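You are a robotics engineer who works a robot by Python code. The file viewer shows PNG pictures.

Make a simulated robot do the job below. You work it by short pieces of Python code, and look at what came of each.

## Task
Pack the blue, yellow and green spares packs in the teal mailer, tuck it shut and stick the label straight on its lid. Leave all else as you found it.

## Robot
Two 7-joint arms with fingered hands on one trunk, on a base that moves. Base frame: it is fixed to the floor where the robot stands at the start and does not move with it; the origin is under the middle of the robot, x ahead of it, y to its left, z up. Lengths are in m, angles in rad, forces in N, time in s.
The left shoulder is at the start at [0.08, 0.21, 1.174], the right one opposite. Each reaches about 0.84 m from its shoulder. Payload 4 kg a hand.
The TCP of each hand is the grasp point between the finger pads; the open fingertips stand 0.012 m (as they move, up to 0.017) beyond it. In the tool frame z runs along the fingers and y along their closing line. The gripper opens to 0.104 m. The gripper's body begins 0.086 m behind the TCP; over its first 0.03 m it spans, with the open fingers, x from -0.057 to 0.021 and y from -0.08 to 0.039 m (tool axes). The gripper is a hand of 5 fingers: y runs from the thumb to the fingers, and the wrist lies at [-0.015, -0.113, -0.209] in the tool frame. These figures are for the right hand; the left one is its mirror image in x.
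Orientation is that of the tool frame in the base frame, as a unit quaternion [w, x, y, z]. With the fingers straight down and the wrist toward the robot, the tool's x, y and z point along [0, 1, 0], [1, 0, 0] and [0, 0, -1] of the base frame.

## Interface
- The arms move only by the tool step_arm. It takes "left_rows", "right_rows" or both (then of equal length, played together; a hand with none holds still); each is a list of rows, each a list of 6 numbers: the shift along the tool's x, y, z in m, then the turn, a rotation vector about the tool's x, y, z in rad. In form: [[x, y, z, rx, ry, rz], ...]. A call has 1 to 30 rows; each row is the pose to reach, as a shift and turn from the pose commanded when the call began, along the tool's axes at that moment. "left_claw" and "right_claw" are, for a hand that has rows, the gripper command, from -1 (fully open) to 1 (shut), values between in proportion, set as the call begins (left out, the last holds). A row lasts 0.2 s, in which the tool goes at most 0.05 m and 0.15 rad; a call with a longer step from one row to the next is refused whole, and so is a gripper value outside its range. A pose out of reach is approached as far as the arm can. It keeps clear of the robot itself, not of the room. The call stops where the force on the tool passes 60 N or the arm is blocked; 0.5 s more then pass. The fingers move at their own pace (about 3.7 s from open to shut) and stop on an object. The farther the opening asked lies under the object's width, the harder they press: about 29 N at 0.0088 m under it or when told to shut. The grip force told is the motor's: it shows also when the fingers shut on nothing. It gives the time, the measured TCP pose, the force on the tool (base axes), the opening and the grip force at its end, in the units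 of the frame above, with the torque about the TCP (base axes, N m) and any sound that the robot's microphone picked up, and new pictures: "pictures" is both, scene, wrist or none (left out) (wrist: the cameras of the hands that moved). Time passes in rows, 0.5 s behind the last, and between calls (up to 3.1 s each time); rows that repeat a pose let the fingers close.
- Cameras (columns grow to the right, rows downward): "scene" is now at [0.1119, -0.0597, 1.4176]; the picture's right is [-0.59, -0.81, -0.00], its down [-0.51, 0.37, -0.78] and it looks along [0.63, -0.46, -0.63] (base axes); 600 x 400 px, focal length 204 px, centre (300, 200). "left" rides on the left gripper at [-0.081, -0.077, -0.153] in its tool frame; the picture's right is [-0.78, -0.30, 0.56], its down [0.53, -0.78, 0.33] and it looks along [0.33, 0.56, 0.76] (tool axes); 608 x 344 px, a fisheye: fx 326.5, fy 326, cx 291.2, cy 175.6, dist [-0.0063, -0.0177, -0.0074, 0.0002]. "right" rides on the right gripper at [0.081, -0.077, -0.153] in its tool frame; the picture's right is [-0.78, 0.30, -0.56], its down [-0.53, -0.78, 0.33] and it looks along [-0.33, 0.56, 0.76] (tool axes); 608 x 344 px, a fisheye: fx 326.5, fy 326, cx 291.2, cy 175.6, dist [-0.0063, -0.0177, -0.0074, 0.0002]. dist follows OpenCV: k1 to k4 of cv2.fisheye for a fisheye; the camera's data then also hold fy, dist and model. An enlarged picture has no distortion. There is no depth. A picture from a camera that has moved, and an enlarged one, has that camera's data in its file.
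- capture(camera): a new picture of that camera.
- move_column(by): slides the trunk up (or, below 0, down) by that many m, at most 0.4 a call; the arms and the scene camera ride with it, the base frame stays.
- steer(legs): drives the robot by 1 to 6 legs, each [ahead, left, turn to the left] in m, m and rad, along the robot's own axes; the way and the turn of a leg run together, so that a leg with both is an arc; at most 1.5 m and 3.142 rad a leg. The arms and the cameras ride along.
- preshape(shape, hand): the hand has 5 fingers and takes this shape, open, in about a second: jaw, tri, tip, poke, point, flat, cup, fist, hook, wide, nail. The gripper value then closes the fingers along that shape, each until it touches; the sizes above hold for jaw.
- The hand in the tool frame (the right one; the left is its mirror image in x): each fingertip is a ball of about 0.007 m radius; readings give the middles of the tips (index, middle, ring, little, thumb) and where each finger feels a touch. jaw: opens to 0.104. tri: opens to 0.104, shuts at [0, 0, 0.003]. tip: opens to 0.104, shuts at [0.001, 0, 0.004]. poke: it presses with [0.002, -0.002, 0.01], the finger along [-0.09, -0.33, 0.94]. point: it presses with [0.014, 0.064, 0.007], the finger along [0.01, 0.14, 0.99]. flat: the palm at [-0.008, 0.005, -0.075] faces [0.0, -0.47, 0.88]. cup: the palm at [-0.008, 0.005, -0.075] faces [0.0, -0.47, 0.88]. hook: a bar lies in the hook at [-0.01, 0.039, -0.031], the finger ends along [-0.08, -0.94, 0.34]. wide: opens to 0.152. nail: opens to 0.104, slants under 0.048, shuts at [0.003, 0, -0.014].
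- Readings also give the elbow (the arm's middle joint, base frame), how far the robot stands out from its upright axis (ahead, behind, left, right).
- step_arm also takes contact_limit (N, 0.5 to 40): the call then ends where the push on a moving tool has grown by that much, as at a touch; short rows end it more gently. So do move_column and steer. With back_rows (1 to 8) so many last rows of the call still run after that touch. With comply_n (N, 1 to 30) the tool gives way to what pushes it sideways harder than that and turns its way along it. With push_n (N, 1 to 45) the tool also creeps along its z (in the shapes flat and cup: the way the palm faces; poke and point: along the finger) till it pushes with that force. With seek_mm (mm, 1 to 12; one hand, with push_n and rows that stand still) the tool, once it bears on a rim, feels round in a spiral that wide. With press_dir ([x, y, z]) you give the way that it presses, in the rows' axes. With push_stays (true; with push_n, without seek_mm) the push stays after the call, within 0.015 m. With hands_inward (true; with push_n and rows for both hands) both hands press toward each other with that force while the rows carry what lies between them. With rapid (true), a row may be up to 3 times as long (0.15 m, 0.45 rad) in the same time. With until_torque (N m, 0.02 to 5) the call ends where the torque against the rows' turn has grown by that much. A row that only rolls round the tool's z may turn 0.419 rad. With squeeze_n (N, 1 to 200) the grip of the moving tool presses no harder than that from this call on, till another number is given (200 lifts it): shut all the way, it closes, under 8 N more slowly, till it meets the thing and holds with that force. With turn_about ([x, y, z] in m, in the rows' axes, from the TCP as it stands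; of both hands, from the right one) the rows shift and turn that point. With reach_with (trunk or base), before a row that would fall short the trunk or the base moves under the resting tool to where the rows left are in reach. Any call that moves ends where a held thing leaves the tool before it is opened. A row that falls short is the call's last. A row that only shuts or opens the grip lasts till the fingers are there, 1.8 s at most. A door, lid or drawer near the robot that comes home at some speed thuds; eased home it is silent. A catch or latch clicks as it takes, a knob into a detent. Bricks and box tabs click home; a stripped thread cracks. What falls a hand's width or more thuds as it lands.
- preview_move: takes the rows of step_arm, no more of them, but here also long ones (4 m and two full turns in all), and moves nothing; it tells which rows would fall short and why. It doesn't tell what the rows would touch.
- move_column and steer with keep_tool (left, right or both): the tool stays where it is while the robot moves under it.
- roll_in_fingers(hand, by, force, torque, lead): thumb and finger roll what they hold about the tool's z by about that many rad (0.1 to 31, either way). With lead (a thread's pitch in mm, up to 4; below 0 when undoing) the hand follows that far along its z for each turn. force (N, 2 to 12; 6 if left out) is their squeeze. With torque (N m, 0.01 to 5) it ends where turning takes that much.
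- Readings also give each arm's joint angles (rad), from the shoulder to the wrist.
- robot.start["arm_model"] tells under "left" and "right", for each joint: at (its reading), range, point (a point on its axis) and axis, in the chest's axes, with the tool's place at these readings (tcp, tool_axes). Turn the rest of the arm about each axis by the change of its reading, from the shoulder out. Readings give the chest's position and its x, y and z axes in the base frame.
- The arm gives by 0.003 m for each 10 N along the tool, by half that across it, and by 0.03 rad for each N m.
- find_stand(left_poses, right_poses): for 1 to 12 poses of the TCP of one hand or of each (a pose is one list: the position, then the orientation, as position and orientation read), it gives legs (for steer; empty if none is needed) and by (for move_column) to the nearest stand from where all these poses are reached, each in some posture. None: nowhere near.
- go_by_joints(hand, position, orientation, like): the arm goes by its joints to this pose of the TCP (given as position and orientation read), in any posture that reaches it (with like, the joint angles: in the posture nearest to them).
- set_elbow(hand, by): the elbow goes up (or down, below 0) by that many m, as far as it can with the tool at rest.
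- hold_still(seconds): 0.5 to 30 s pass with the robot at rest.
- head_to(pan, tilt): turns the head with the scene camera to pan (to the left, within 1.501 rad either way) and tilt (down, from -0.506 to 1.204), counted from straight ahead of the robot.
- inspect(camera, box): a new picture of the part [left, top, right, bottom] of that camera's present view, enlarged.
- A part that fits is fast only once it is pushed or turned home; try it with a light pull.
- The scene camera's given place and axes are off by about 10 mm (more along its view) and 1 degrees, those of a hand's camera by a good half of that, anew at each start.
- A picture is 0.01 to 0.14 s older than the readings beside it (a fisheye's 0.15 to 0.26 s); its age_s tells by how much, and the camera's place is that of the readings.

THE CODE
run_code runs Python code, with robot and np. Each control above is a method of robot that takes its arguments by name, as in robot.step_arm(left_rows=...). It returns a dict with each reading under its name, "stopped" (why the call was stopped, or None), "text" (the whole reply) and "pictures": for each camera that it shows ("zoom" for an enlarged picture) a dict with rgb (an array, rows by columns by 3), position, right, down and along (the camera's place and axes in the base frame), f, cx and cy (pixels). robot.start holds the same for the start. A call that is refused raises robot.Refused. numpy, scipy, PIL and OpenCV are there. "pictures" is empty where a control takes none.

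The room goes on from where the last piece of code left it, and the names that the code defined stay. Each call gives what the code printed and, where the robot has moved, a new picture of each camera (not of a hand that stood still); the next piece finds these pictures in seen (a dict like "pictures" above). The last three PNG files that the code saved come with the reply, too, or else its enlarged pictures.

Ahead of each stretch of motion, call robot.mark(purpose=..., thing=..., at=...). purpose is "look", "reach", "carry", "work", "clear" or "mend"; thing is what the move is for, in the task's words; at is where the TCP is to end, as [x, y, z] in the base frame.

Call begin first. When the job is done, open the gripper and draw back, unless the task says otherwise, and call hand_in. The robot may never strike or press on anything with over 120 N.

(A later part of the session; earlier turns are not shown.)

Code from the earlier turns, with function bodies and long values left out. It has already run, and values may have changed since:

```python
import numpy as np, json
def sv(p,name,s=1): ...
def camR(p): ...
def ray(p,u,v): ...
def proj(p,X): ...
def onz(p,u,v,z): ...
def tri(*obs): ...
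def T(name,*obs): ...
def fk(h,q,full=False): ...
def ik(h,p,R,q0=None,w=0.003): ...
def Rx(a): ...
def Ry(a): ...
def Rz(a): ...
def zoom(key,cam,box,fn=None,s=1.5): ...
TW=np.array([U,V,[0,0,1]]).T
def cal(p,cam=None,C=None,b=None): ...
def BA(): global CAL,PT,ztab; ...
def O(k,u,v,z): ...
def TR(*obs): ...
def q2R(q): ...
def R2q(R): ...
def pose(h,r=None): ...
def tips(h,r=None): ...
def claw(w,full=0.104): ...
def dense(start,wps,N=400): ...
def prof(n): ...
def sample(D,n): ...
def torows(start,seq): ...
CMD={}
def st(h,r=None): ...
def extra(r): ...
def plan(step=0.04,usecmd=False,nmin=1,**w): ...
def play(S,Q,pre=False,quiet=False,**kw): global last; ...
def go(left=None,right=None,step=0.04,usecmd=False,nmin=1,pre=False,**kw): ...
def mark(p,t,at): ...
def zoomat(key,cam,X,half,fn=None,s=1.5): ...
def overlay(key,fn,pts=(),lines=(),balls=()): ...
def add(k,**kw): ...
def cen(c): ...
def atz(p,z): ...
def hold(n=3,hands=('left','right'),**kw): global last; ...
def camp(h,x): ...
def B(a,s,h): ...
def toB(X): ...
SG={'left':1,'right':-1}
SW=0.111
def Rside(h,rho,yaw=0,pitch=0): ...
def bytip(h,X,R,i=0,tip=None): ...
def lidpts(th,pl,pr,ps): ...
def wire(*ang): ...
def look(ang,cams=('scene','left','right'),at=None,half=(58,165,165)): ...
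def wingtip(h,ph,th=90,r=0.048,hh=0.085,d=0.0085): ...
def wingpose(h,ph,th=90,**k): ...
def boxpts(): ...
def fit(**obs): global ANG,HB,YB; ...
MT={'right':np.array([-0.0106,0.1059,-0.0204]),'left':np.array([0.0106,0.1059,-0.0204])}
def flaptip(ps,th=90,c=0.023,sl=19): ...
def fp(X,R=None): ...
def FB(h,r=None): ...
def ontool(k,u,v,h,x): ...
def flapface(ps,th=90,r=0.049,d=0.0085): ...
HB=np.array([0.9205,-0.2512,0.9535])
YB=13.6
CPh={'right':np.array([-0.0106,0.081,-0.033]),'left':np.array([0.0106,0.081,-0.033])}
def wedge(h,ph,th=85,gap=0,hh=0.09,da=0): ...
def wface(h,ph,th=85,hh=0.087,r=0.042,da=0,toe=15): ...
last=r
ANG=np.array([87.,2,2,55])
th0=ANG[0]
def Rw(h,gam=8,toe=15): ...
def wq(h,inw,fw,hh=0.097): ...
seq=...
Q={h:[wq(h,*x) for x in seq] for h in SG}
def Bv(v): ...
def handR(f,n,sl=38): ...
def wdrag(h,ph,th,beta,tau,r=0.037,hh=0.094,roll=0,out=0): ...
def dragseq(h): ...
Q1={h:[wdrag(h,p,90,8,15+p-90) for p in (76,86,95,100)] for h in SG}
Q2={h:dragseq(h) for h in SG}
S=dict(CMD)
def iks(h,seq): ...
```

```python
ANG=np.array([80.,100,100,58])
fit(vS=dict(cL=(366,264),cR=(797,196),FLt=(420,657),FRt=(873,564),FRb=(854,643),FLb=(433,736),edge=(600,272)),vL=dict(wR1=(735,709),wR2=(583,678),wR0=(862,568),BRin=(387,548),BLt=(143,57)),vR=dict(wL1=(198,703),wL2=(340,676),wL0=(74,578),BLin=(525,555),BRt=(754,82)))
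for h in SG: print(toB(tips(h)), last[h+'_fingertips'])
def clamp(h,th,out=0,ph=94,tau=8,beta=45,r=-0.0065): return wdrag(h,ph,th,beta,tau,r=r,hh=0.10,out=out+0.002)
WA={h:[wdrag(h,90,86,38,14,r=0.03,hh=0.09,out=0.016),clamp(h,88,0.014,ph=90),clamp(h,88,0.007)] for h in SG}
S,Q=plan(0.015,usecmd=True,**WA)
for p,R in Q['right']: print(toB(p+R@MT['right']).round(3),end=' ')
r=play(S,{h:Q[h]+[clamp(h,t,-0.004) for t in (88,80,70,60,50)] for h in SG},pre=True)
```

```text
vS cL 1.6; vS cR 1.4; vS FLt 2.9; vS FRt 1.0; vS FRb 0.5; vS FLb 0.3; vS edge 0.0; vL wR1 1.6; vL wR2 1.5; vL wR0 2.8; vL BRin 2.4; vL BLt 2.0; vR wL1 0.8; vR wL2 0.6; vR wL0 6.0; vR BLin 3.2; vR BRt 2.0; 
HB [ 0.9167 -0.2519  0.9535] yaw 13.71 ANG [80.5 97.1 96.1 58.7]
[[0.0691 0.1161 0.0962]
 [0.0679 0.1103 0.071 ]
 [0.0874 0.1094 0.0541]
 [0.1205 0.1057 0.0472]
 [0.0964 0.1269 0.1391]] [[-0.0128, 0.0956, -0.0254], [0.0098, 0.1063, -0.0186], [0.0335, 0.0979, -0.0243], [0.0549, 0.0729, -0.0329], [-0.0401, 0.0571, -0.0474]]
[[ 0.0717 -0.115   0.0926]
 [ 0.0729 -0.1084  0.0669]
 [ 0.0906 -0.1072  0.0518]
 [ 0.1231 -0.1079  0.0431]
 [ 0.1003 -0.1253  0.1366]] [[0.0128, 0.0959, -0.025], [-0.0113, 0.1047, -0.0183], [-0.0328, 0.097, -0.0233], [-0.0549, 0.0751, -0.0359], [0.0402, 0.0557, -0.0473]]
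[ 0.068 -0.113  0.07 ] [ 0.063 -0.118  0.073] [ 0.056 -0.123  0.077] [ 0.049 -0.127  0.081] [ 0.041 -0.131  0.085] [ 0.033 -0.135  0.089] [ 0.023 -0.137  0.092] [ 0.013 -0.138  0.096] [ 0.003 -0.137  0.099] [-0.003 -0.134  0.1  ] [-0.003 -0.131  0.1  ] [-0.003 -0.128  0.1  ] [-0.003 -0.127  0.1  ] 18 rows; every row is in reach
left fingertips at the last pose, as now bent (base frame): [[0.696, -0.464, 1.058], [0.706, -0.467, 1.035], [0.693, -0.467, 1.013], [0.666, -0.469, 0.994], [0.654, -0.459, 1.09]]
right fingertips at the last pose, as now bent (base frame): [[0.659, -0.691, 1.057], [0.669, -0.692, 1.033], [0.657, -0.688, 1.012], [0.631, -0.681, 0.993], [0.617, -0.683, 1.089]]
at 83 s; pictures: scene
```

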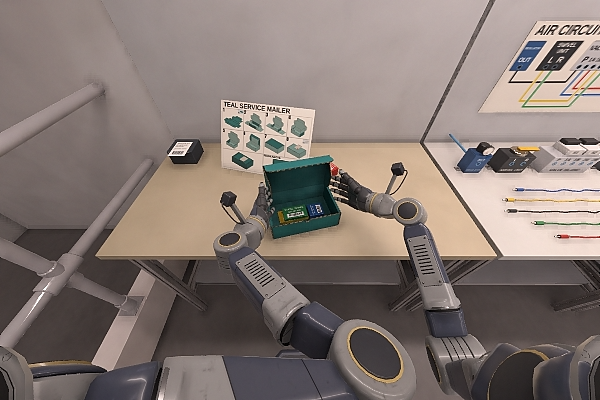

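```python
def clamp(h,th,out=0,back=0,tau=12,beta=25): return wdrag(h,90,th,beta,tau,r=-0.026-back,hh=0.092,roll=3,out=out-0.0015)
WA={h:[wdrag(h,90,84,32,16,r=0.05,hh=0.085,out=0.03),wdrag(h,90,86,28,14,r=0.015,hh=0.09,out=0.056),clamp(h,87,0.054,0.014),clamp(h,87,0.04,0.013),clamp(h,87,0.022,0.004),clamp(h,87,0.009,0.001)] for h in SG}
S,Q=plan(0.016,usecmd=True,**WA)
for p,R in Q['right']: print(toB(p+R@np.array(last['right_fingertips'][3])).round(3),end=' ')
r=play(S,Q,pre=True)
if 'every row is in reach' in r['text']:
    mark('mend','mailer lid (new hold at its side creases)',Q['right'][-1][0])
    r=play(S,Q)
    for h in SG: print(FB(h),toB(tips(h)))
    look((87,85,85,58),half=(62,130,130),at=B(0.03,0.0,0.07))
```

```text
[ 0.122 -0.114  0.045] [ 0.12  -0.125  0.047] [ 0.116 -0.138  0.051] [ 0.109 -0.15   0.054] [ 0.098 -0.161  0.058] [ 0.085 -0.169  0.06 ] [ 0.071 -0.175  0.062] [ 0.055 -0.178  0.063] [ 0.039 -0.179  0.064] [ 0.024 -0.178  0.064] [ 0.013 -0.17   0.065] [ 0.015 -0.156  0.065] [ 0.022 -0.142  0.065] [ 0.025 -0.132  0.065] [ 0.026 -0.128  0.065] 15 rows; every row is in reach
left fingertips at the last pose, as now bent (base frame): [[0.785, -0.47, 1.073], [0.788, -0.471, 1.048], [0.77, -0.466, 1.03], [0.739, -0.462, 1.019], [0.754, -0.464, 1.115]]
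right fingertips at the last pose, as now bent (base frame): [[0.745, -0.714, 1.072], [0.748, -0.714, 1.046], [0.73, -0.713, 1.029], [0.699, -0.71, 1.018], [0.713, -0.709, 1.114]]
left p [ 0.8477 -0.2083  1.0859] z [ 0.591 -0.779 -0.209] y [ 0.717  0.626 -0.306] F [-0.2  0.7  0.6] w 0.0001 grip 0.0 q [-1.124, 1.176, 1.782, 1.71, 0.084, -0.923, 0.225] elb [ 0.41 -0.31  1.18]
right p [ 0.8763 -0.3229  1.0841] z [ 0.172  0.964 -0.201] y [ 0.923 -0.229 -0.309] F [-0.7 -1.1  0.1] w 0.0001 grip 0.2 q [0.578, 0.707, -0.84, 1.344, 1.182, -0.761, 1.018] elb [ 0.46 -0.59  1.06]
  >> left_touch: [-, -, -, [0.0529, 0.0578, -0.0398], -]
  >> right_touch: [-, -, -, [-0.0511, 0.0398, -0.0593], -]
  >> left joints allow a turn about the tool's z of: [3.491, -3.316]
  >> right joints allow a turn about the tool's z of: [1.92, -1.745]
[0.0134 0.707  0.6   ] [[-0.0189  0.1226  0.1203]
 [-0.0223  0.1225  0.0946]
 [-0.0043  0.1253  0.0764]
 [ 0.027   0.1263  0.0675]
 [ 0.0122  0.1239  0.1621]]
[ 0.9737 -0.8671  0.1   ] [[-0.0196 -0.1236  0.1179]
 [-0.0216 -0.1252  0.0921]
 [-0.0052 -0.1257  0.0739]
 [ 0.0256 -0.128   0.0648]
 [ 0.0131 -0.1245  0.1603]]
at 86 s; pictures: scene, right, left, a.png, b.png, c.png
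```

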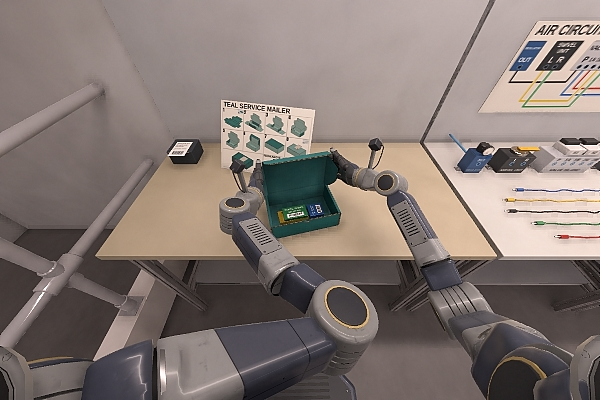

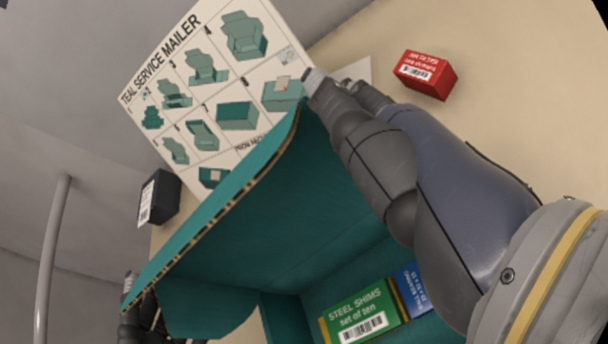

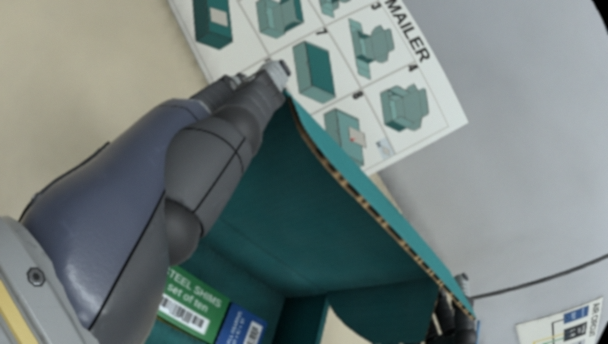

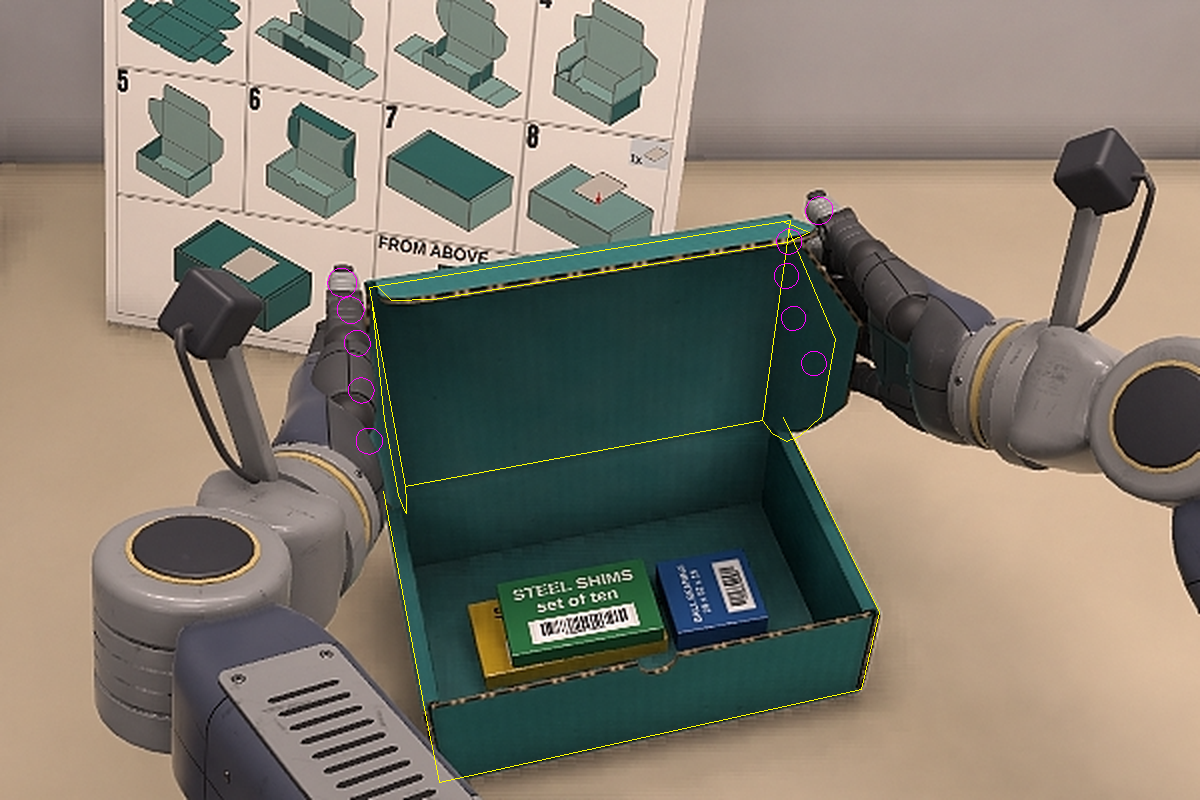

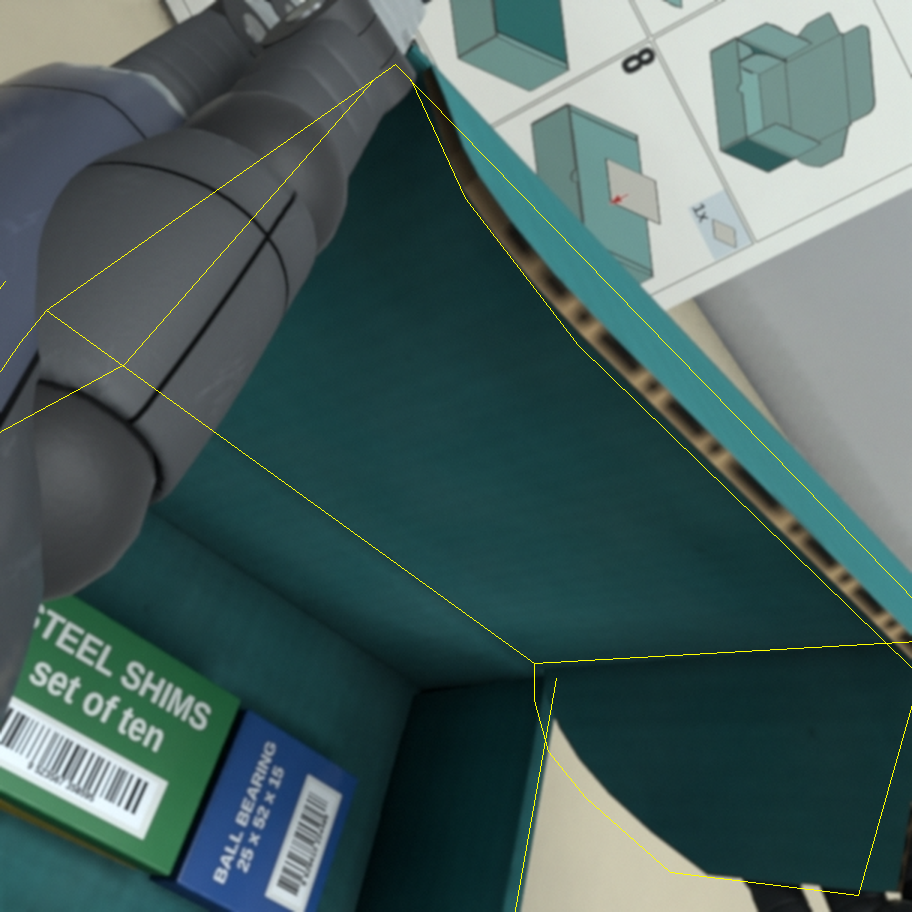

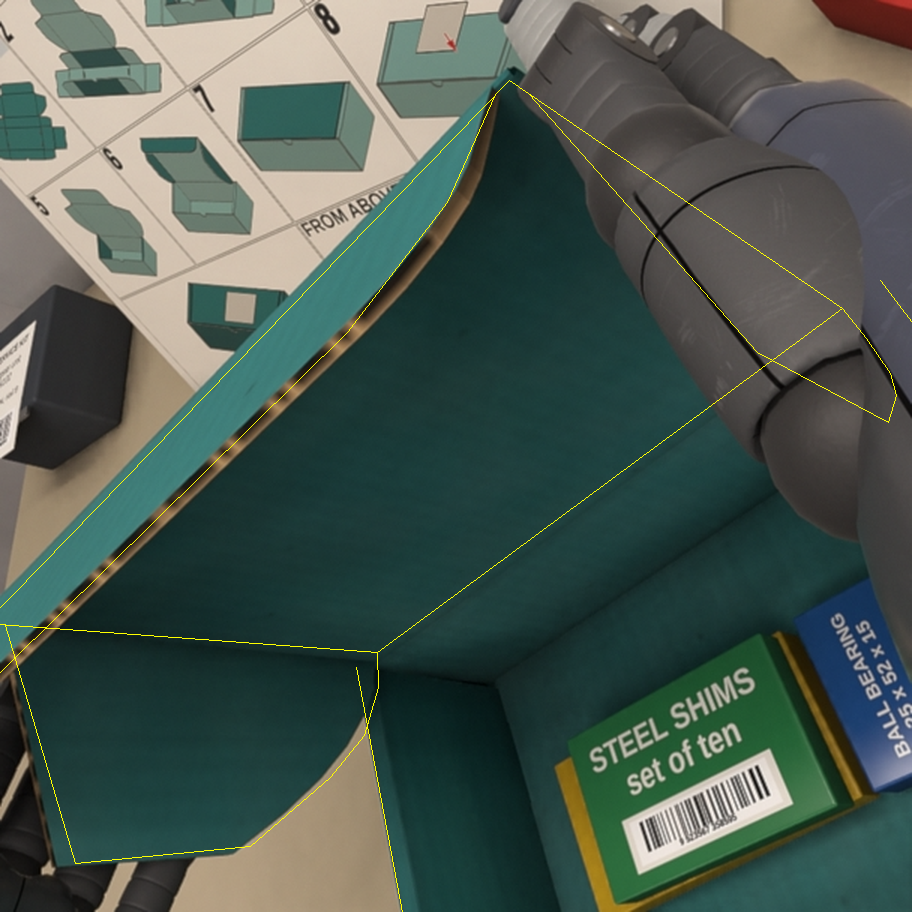

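```python
Q={h:[clamp(h,87.5,o,0.0,tau=t) for o,t in ((0.004,10),(0.0,8.5),(-0.003,8))] for h in SG}
mark('work','mailer lid and its wings',Q['right'][-1][0])
r=play(dict(CMD),Q)
for h in SG: print(FB(h),toB(tips(h)))
look((87,95,95,58),half=(62,140,140),at=B(0.04,0.0,0.07))
```

```text
left p [ 0.8563 -0.2186  1.0838] z [ 0.645 -0.729 -0.23 ] y [ 0.665  0.683 -0.302] F [-1.4  6.2  1.5] w 0.0001 grip 0.0 q [-1.176, 1.223, 1.791, 1.681, 0.012, -0.757, 0.26] elb [ 0.4  -0.33  1.2 ]
right p [ 0.8781 -0.3081  1.0843] z [ 0.239  0.944 -0.229] y [ 0.905 -0.302 -0.301] F [ 0.7 -4.9  1.1] w 0.0001 grip 0.0 q [0.539, 0.681, -0.852, 1.405, 0.962, -0.724, 1.218] elb [ 0.45 -0.58  1.05]
  >> left_touch: [[-0.0109, 0.0729, -0.0365], -, [0.0327, 0.0889, -0.0246], [0.0503, 0.0408, -0.0597], [-0.0393, 0.0495, -0.0451]]
  >> right_touch: [-, -, -, [-0.0548, 0.0742, -0.0343], [0.0387, 0.0501, -0.0441]]
  >> left joints allow a turn about the tool's z of: [3.665, -0.524]
  >> right joints allow a turn about the tool's z of: [1.92, -0.349]
[-0.0772  6.3948  1.5   ] [[-0.021   0.1164  0.1177]
 [-0.023   0.117   0.0934]
 [-0.0049  0.1186  0.0751]
 [ 0.0269  0.1301  0.0641]
 [ 0.0104  0.1151  0.1607]]
[ 0.5148 -4.9462  1.1   ] [[-0.02   -0.115   0.1195]
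 [-0.0217 -0.1176  0.0938]
 [-0.0052 -0.1174  0.0757]
 [ 0.0274 -0.1203  0.0646]
 [ 0.0115 -0.114   0.1624]]
at 87 s; pictures: scene, right, left, a.png, b.png, c.png
```

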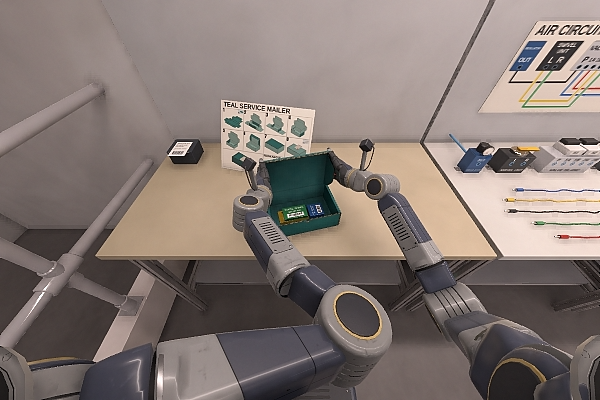

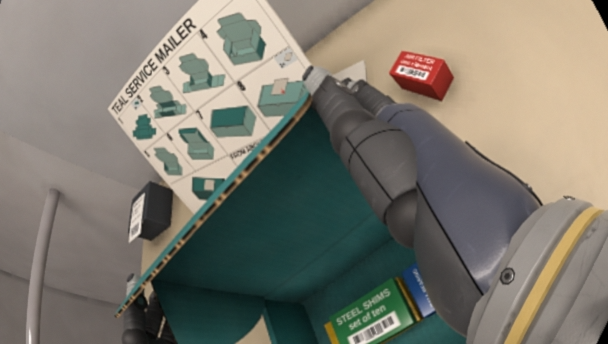

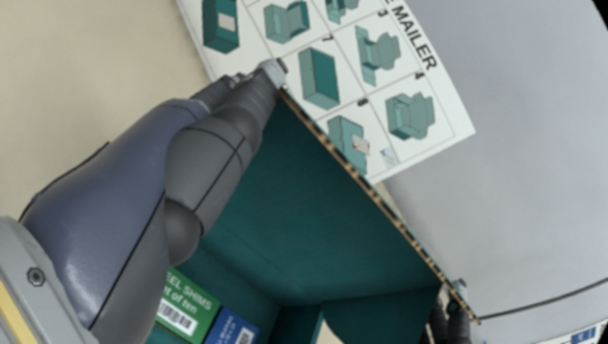

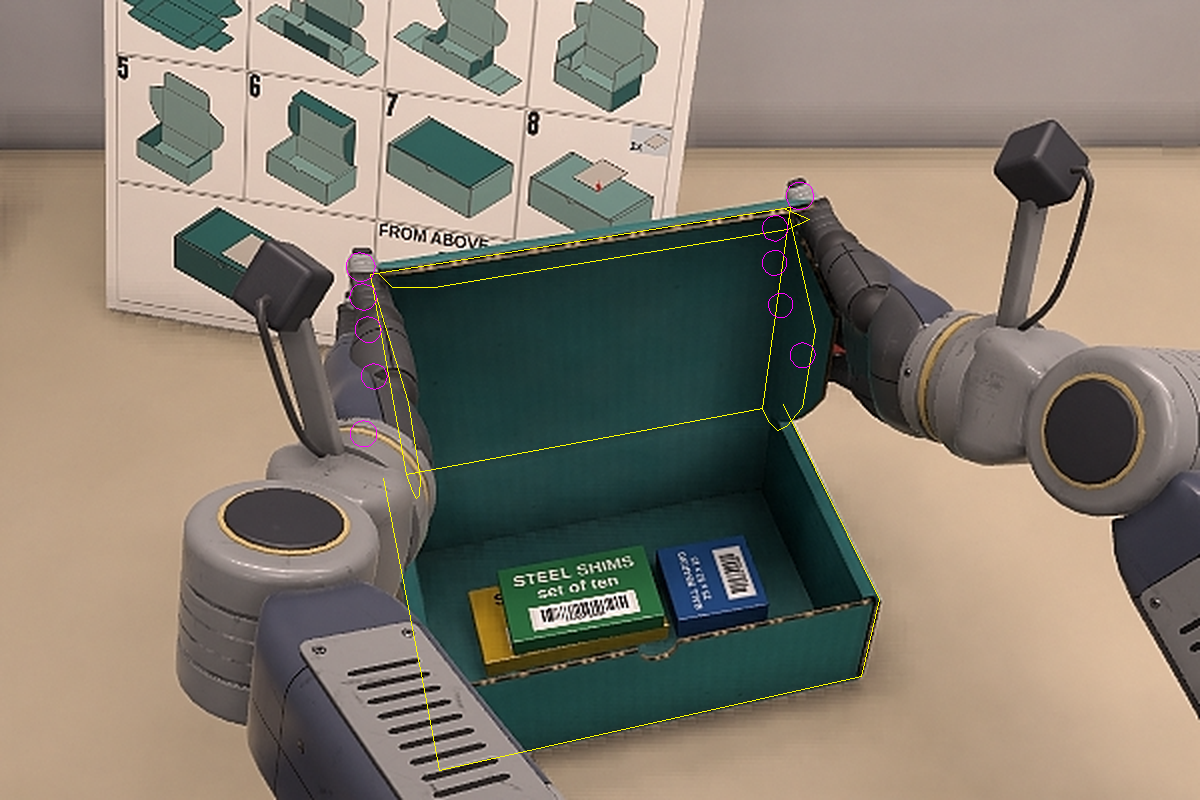

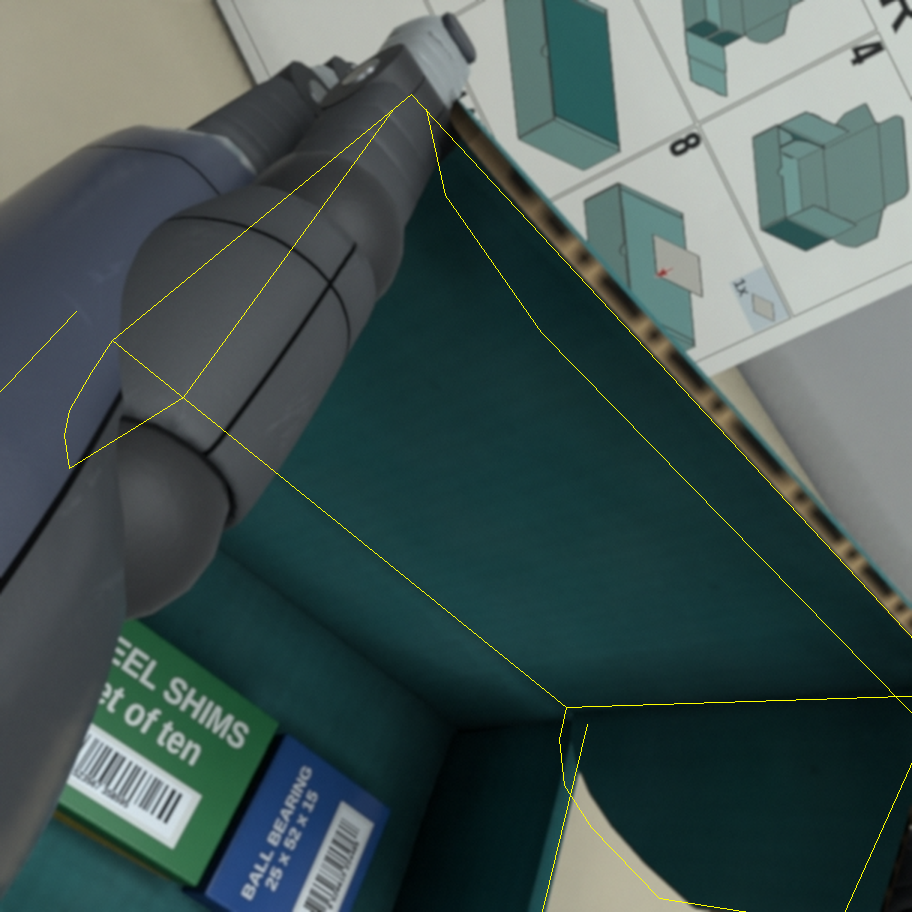

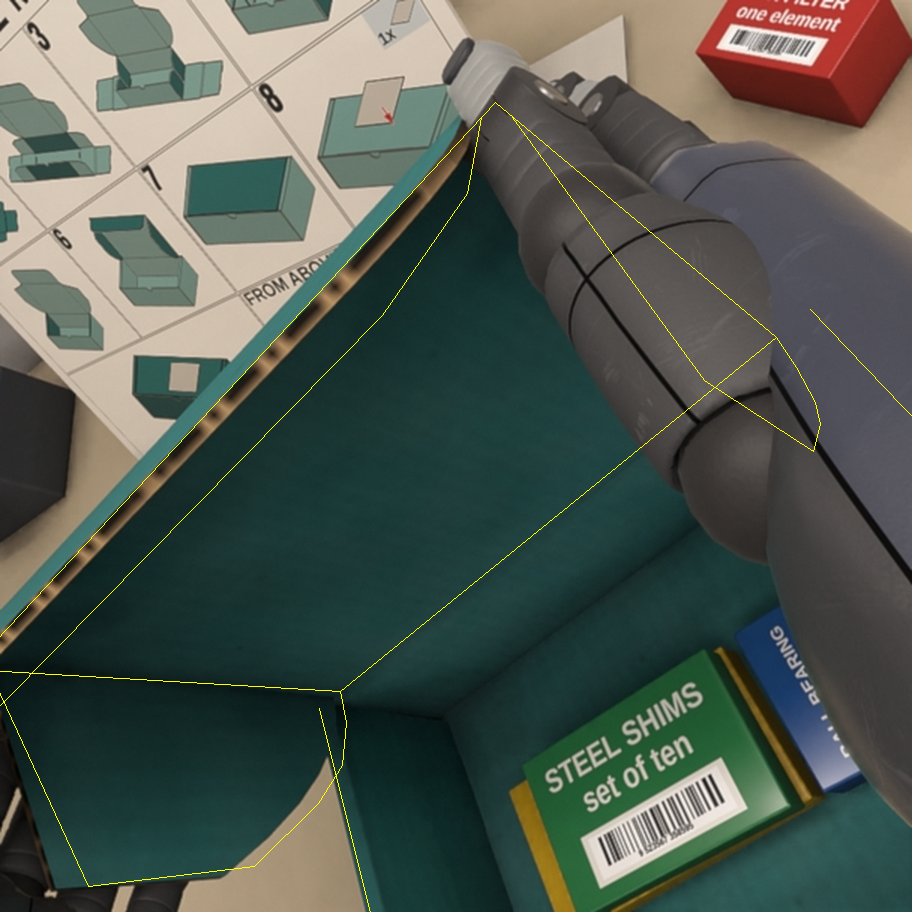

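```python
def clamp(h,th,out=0,back=0,tau=12,beta=25,roll=3): return wdrag(h,90,th,beta,tau,r=-0.026-back,hh=0.092,roll=roll,out=out-0.0015)
Q={h:[clamp(h,87,-0.002,tau=5.5,roll=0)]+[clamp(h,t,-0.0015,tau=4,roll=-2,beta=25+(85-t)*0.2) for t in (85,81,76,71,66,62,60)] for h in SG}
r=play(dict(CMD),Q,pre=True)
if 'every row is in reach' in r['text']:
    mark('work','mailer lid and its wings',Q['right'][-1][0])
    r=play(dict(CMD),Q)
    for h in SG: print(FB(h),toB(tips(h)))
    look((60,90,90,55),half=(62,140,140),at=B(0.06,0.0,0.06))
```

```text
8 rows; every row is in reach
left fingertips at the last pose, as now bent (base frame): [[0.731, -0.471, 1.07], [0.741, -0.474, 1.048], [0.732, -0.473, 1.025], [0.707, -0.462, 1.002], [0.686, -0.466, 1.098]]
right fingertips at the last pose, as now bent (base frame): [[0.693, -0.695, 1.069], [0.704, -0.697, 1.046], [0.696, -0.694, 1.024], [0.671, -0.689, 1.001], [0.649, -0.686, 1.097]]
left p [ 0.8108 -0.2349  1.0597] z [ 0.749 -0.662  0.026] y [ 0.662  0.749 -0.015] F [-1.6  6.6  2. ] w 0.0001 grip 0.0 q [-1.649, 0.405, 1.578, 1.59, 1.056, -0.019, 0.138] elb [ 0.28 -0.17  1.02]
right p [ 0.8292 -0.3184  1.0611] z [0.36  0.933 0.022] y [ 0.933 -0.36  -0.018] F [ 2.6 -5.4  1. ] w 0.0001 grip 0.1 q [0.798, 0.333, -1.047, 1.461, 1.703, -0.314, 0.19] elb [ 0.35 -0.55  1.01]
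  >> left_touch: [-, -, [0.0329, 0.0912, -0.0229], [0.0536, 0.0725, -0.0287], [-0.0416, 0.05, -0.0435]]
  >> right_touch: [-, -, [-0.0332, 0.0895, -0.0257], [-0.0548, 0.0731, -0.0323], [0.0417, 0.0499, -0.0434]]
  >> left joints allow a turn about the tool's z of: [4.887, -3.491]
  >> right joints allow a turn about the tool's z of: [0.0, 0.0]
[-0.0131  6.7897  2.    ] [[0.0342 0.1169 0.1167]
 [0.0222 0.1172 0.0943]
 [0.0328 0.1157 0.0722]
 [0.057  0.1097 0.051 ]
 [0.0798 0.1131 0.1454]]
[-1.2567 -5.8746  1.    ] [[ 0.0363 -0.1195  0.1181]
 [ 0.0253 -0.1211  0.0947]
 [ 0.0336 -0.12    0.0734]
 [ 0.0601 -0.1146  0.0515]
 [ 0.0814 -0.1151  0.1468]]
at 90 s; pictures: scene, right, left, a.png, b.png, c.png
```

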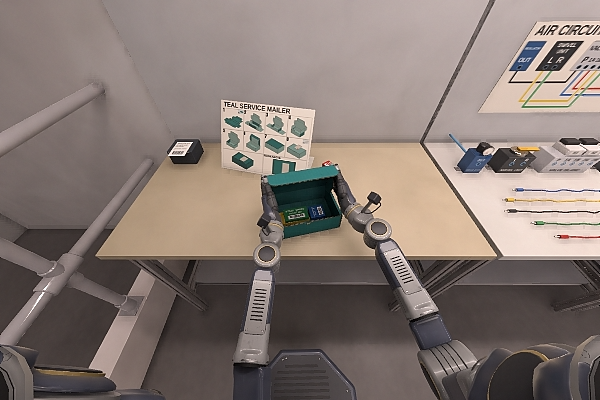

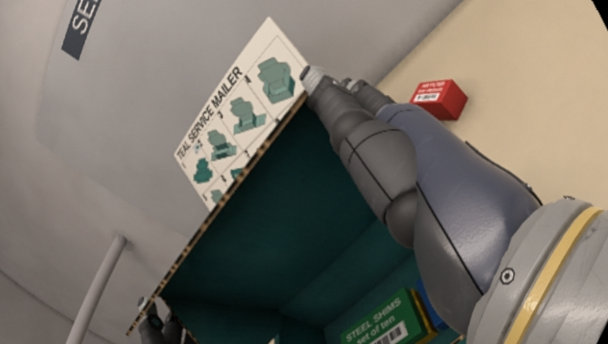

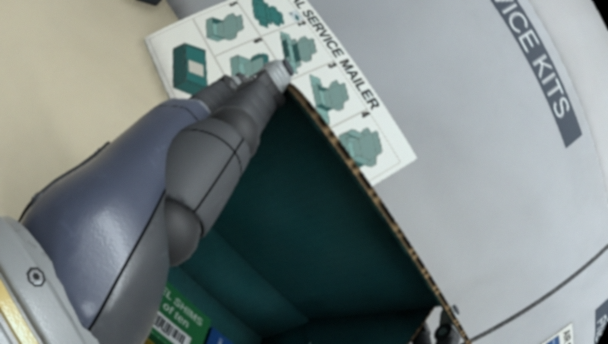

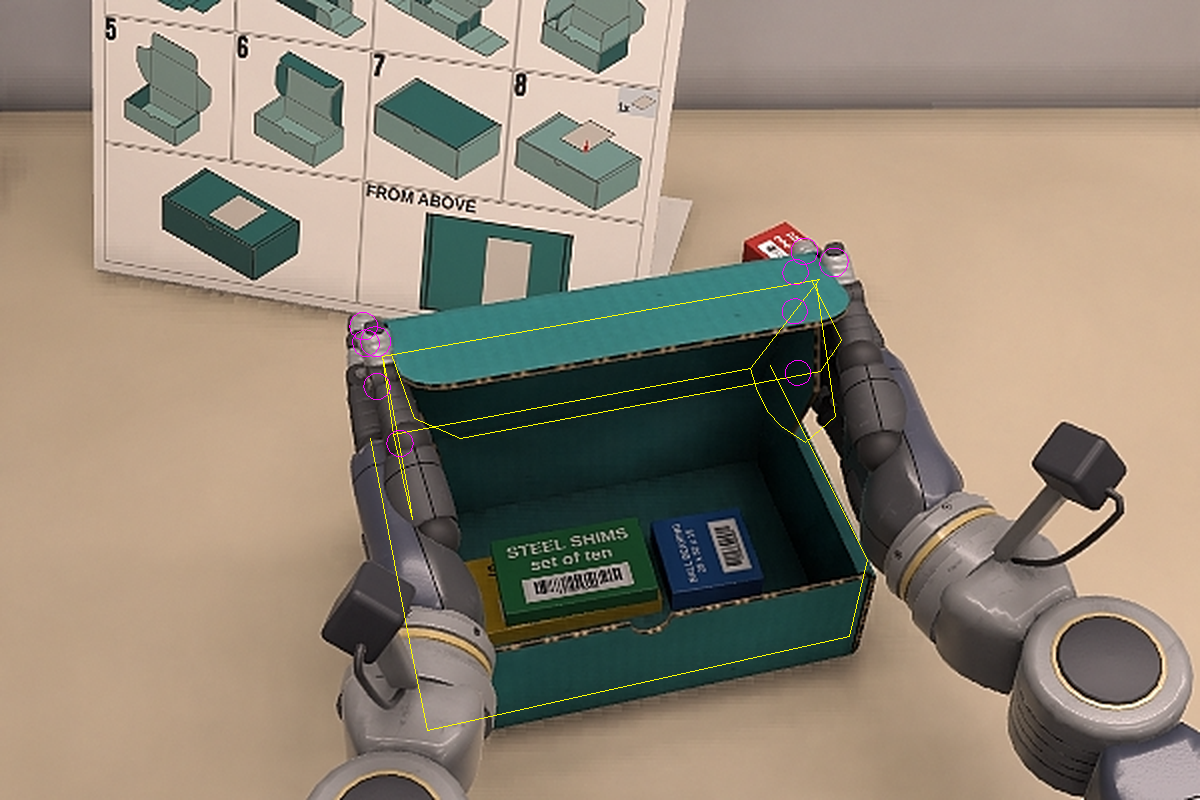

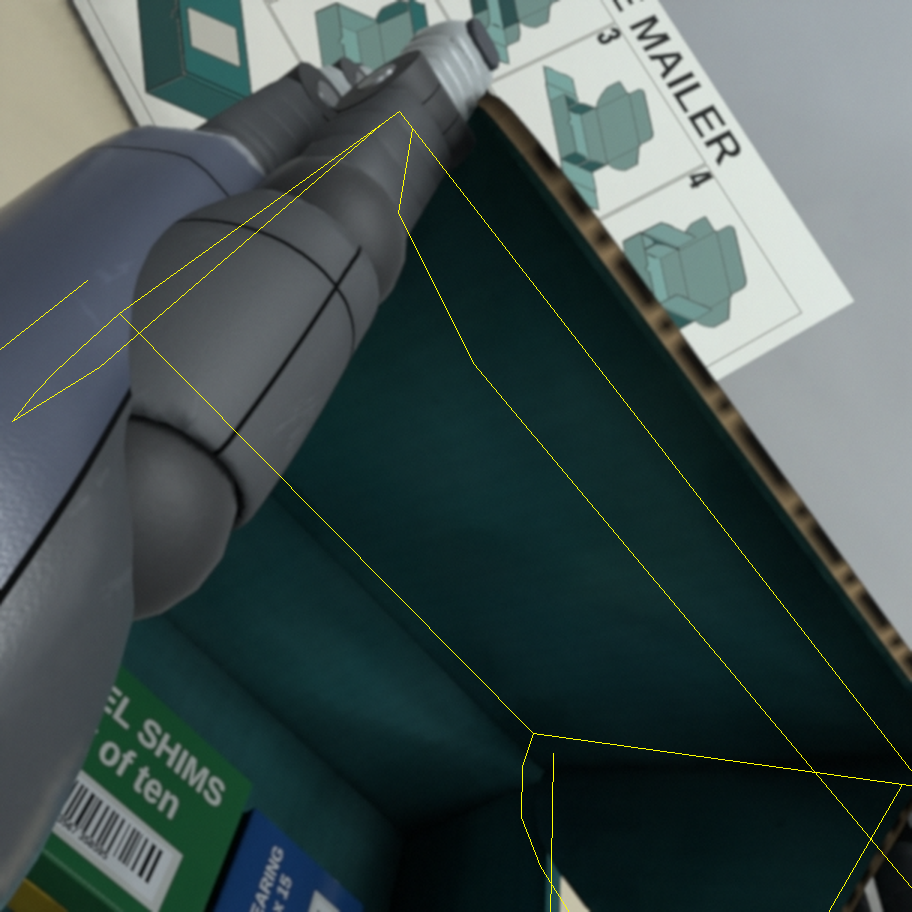

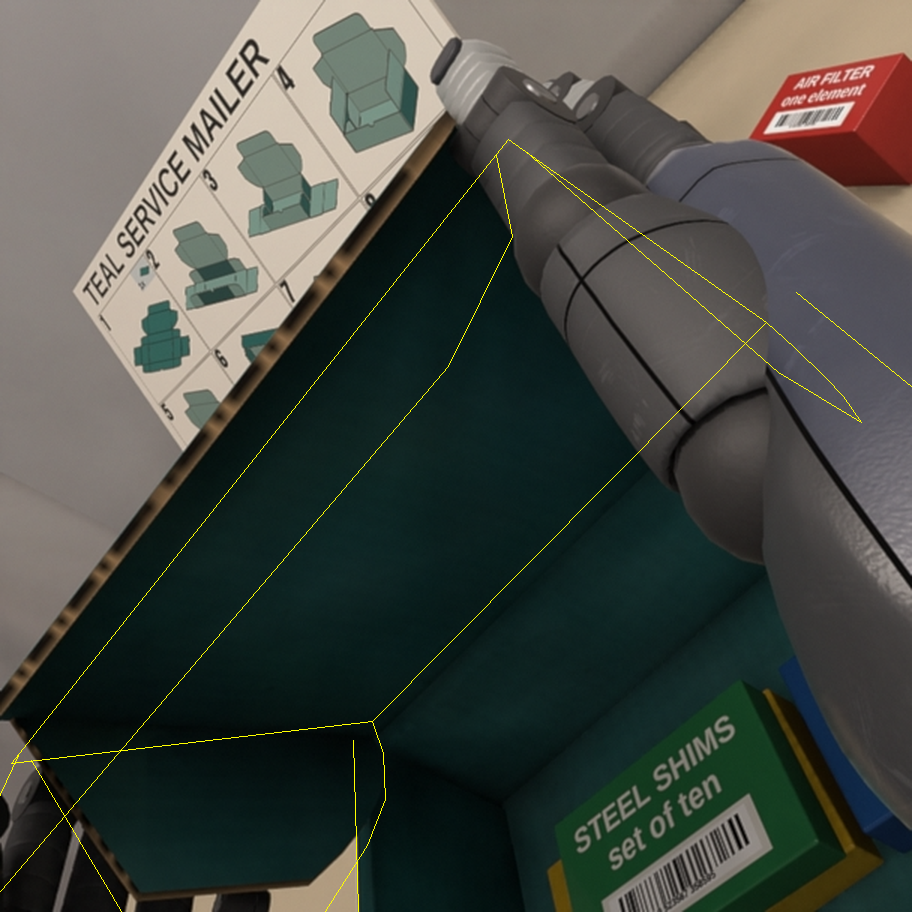

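```python
ANG=np.array([70.,90,90,55])
fit(vS=dict(FRt=(874,574),FRb=(855,651),edge=(620,357),notch=(651,630),BRin=(757,461),wR1=(819,370)),vL=dict(BRin=(402,828),edge=(700,370),hR=(541,772)),vR=dict(wL1=(134,893),wL2=(309,881),wL0=(16,720),BLin=(505,802),edge=(220,410)))
def toL(X,th=None):
    b=np.atleast_2d(toB(X)); t=np.radians(ANG[0] if th is None else th); return np.c_[b[:,0]*np.cos(t)+b[:,2]*np.sin(t),b[:,1],b[:,0]*np.sin(t)-b[:,2]*np.cos(t)]
for h in SG: print(toL(tips(h)))
print(last['left_touch'])
zoomat('t','scene',B(0.03,-0.11,0.01),34,'a.png',2)
zoomat('t2','right',B(0.03,0.11,0.01),60,'b.png')
```

```text
vS FRt 1.2; vS FRb 1.3; vS edge 1.1; vS notch 1.7; vS BRin 1.9; vS wR1 9.0; vL BRin 1.3; vL edge 0.5; vL hR 5.0; vR wL1 0.5; vR wL2 0.5; vR wL0 3.0; vR BLin 3.7; vR edge 0.3; 
HB [ 0.9069 -0.2557  0.9535] yaw 13.33 ANG [ 69.6 105.8  99.4  57.1]
[[ 0.1179  0.1181 -0.0177]
 [ 0.0928  0.1185 -0.0211]
 [ 0.0757  0.117  -0.0035]
 [ 0.0643  0.1107  0.0265]
 [ 0.1607  0.1141  0.015 ]]
[[ 0.1194 -0.1183 -0.0176]
 [ 0.0937 -0.1198 -0.0198]
 [ 0.0767 -0.1188 -0.0046]
 [ 0.0653 -0.1136  0.0279]
 [ 0.1621 -0.1142  0.0146]]
[None, None, [0.0329, 0.0912, -0.0229], [0.0536, 0.0725, -0.0287], [-0.0416, 0.05, -0.0435]]
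at 90 s; pictures: a.png, b.png
```

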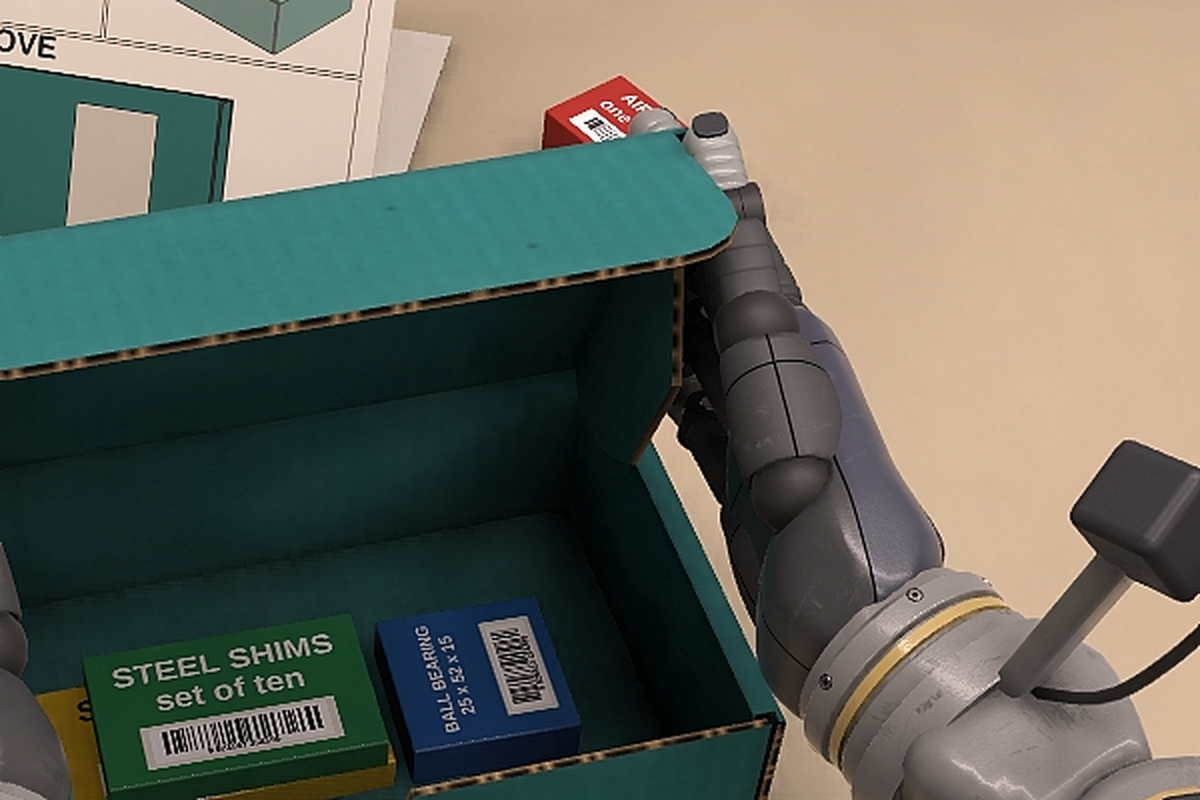

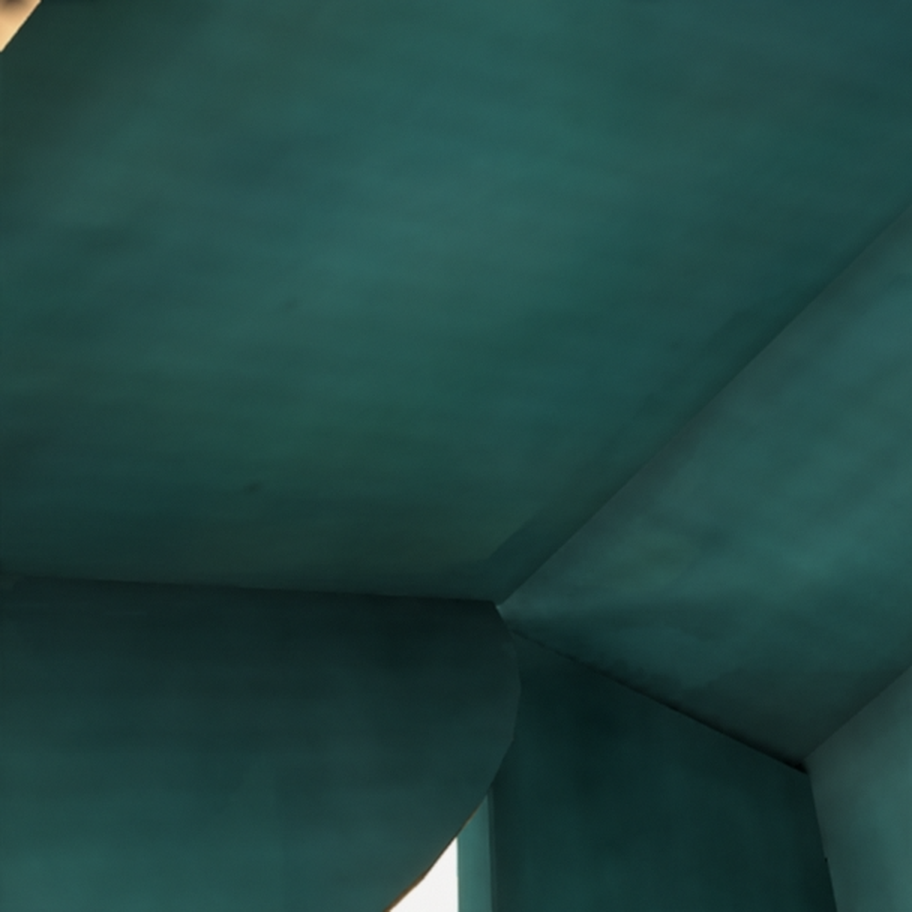

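```python
CM={h:np.array([SG[h]*0.0106,0.0819,-0.0303]) for h in SG}
def over(h,th,xi,beta,out=0.,hh=0.104,roll=0,lift=0):
    t,x,b=np.radians([th,xi,beta]); e=Bv([np.cos(t),0,np.sin(t)]); n=Bv([np.sin(t),0,-np.cos(t)]); sy=Bv([0,SG[h],0])
    w=n*np.cos(x)+sy*np.sin(x); m=sy*np.cos(x)-n*np.sin(x)
    f=-w*np.cos(b)-e*np.sin(b); rad=e*np.cos(b)-w*np.sin(b)
    return bytip(h,HB+hh*e+(0.1118+out)*sy-lift*n,handR(f,-m-np.tan(np.radians(roll))*rad),tip=CM[h])
for h in SG: print(toL(CMD[h][0]+CMD[h][1]@CM[h]),toL(pose(h)[0]+pose(h)[1]@CM[h]))
tt=prof(14); TH=np.interp(tt,[0,0.25,0.55,1],[69.6,57,48,43]); XI=np.interp(tt,[0,0.17,1],[4,6,72]); BE=np.interp(tt,[0,0.25,0.55,1],[20,30,36,38]); OUT=np.interp(tt,[0,0.3,0.7,1],[-0.002,-0.004,-0.003,-0.002]); RO=np.interp(tt,[0,0.3],[-2,0])
Q={h:[over(h,*x,roll=ro) for *x,ro in zip(TH,XI,BE,OUT,RO)] for h in SG}
for h in SG:
    rows=np.array(torows(CMD[h],Q[h])); print(rows[0].round(3), np.linalg.norm(np.diff(rows[:,3:],axis=0),axis=1).max())
    iks(h,Q[h][1::3])
r=play(dict(CMD),Q,pre=True)
```

```text
[[0.1008 0.1104 0.0044]] [[0.1014 0.114  0.0041]]
[[ 0.1003 -0.1082  0.003 ]] [[ 0.1027 -0.1141  0.0042]]
[-0.    -0.001  0.     0.008  0.018  0.029] 0.12080059554823841
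left [-1.68  0.35  1.56  1.59  1.05  0.    0.15] 0.0004 elb [ 0.28 -0.15  1.01] wr [ 0.57 -0.18  1.04] cam [ 0.64 -0.19  1.13]
left [-1.61  0.64  1.96  1.66  1.16 -0.67 -0.45] 0.0003 elb [ 0.28 -0.24  1.06] wr [ 0.56 -0.13  1.03] cam [ 0.62 -0.17  1.12]
left [-1.43  0.59  1.94  1.7   0.93 -1.06 -0.46] 0.0001 elb [ 0.31 -0.23  1.05] wr [ 0.57 -0.07  1.04] cam [ 0.61 -0.14  1.12]
left [-1.13  0.3   1.48  1.7   0.89 -1.21 -0.33] 0.0 elb [ 0.33 -0.14  1.01] wr [ 0.59 -0.02  1.07] cam [ 0.62 -0.12  1.13]
left [-0.75  0.32  1.12  1.68  0.78 -1.42 -0.39] 0.0001 elb [ 0.36 -0.13  1.01] wr [0.62 0.   1.1 ] cam [ 0.62 -0.11  1.13]
[ 0.001 -0.    -0.001 -0.005 -0.018 -0.03 ] 0.12080416910588725
right [ 0.72  0.28 -0.9   1.45  1.72 -0.4   0.06] 0.0001 elb [ 0.35 -0.53  1.  ] wr [ 0.64 -0.47  1.04] cam [ 0.7  -0.43  1.13]
right [ 0.74  0.3  -0.77  1.36  1.75 -0.77 -0.17] 0.0001 elb [ 0.36 -0.53  1.  ] wr [ 0.65 -0.53  1.03] cam [ 0.69 -0.46  1.12]
right [ 0.74  0.46 -0.72  1.22  1.73 -1.08 -0.36] 0.0 elb [ 0.39 -0.56  1.02] wr [ 0.69 -0.58  1.04] cam [ 0.69 -0.49  1.12]
right [ 0.71  0.67 -0.76  1.05  1.71 -1.29 -0.52] 0.0001 elb [ 0.43 -0.6   1.05] wr [ 0.73 -0.61  1.07] cam [ 0.71 -0.51  1.13]
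right [ 0.68  0.82 -0.83  0.96  1.7  -1.37 -0.63] 0.0001 elb [ 0.46 -0.62  1.08] wr [ 0.76 -0.62  1.1 ] cam [ 0.72 -0.51  1.13]
14 rows; every row is in reach
left fingertips at the last pose, as now bent (base frame): [[0.676, -0.491, 1.04], [0.695, -0.489, 1.024], [0.7, -0.47, 1.01], [0.695, -0.441, 0.997], [0.633, -0.469, 1.066]]
right fingertips at the last pose, as now bent (base frame): [[0.647, -0.662, 1.039], [0.664, -0.671, 1.022], [0.664, -0.69, 1.01], [0.65, -0.718, 0.997], [0.599, -0.668, 1.065]]
at 90 s; pictures: scene
```

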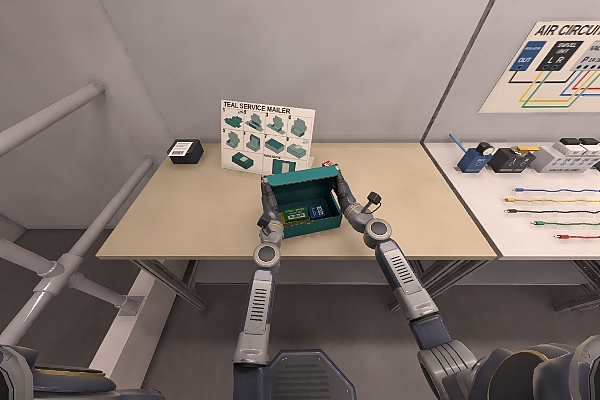

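```python
mark('work','mailer lid',Q['left'][-1][0])
r=play(dict(CMD),Q,contact_limit=20)
for h in SG: print(FB(h),toL(tips(h),43))
look((43,88,88,57),half=(55,150,150),at=B(0.1,0.0,0.03))
```

```text
left p [ 0.7278 -0.1729  0.9948] z [ 0.076 -0.736 -0.673] y [ 0.955 -0.139  0.26 ] F [-4.8 14.7  4.2] w 0.0959 grip 0.1 q [-0.82, 0.332, 1.246, 1.709, 0.803, -1.419, -0.403] elb [ 0.35 -0.13  1.01]
right p [ 0.7829 -0.41    0.9935] z [-0.267  0.69  -0.673] y [0.787 0.559 0.261] F [  2.2 -16.    2.4] w 0.0001 grip 0.1 q [0.759, 0.852, -0.974, 0.967, 1.843, -1.3, -0.642] elb [ 0.46 -0.64  1.09]
  >> left_touch: [[-0.0129, 0.0809, -0.0346], -, -, -, [-0.0406, 0.0587, -0.0397]]
  >> right_touch: [[0.0121, 0.0801, -0.0345], -, -, -, [0.0434, 0.0589, -0.0409]]
  >> left joints allow a turn about the tool's z of: [2.793, -4.014]
  >> right joints allow a turn about the tool's z of: [2.793, -0.698]
[ 1.2821 15.4015  4.2   ] [[ 0.1139  0.1001 -0.0184]
 [ 0.0903  0.1033 -0.018 ]
 [ 0.0782  0.123  -0.0093]
 [ 0.0767  0.1535  0.007 ]
 [ 0.1607  0.1147 -0.0025]]
[  1.5441 -16.0815   2.4   ] [[ 0.1138 -0.0997 -0.0178]
 [ 0.0905 -0.1041 -0.0171]
 [ 0.0786 -0.1226 -0.0069]
 [ 0.0766 -0.1524  0.009 ]
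 [ 0.1629 -0.1129 -0.0021]]
at 96 s; pictures: scene, right, left, a.png, b.png, c.png
```

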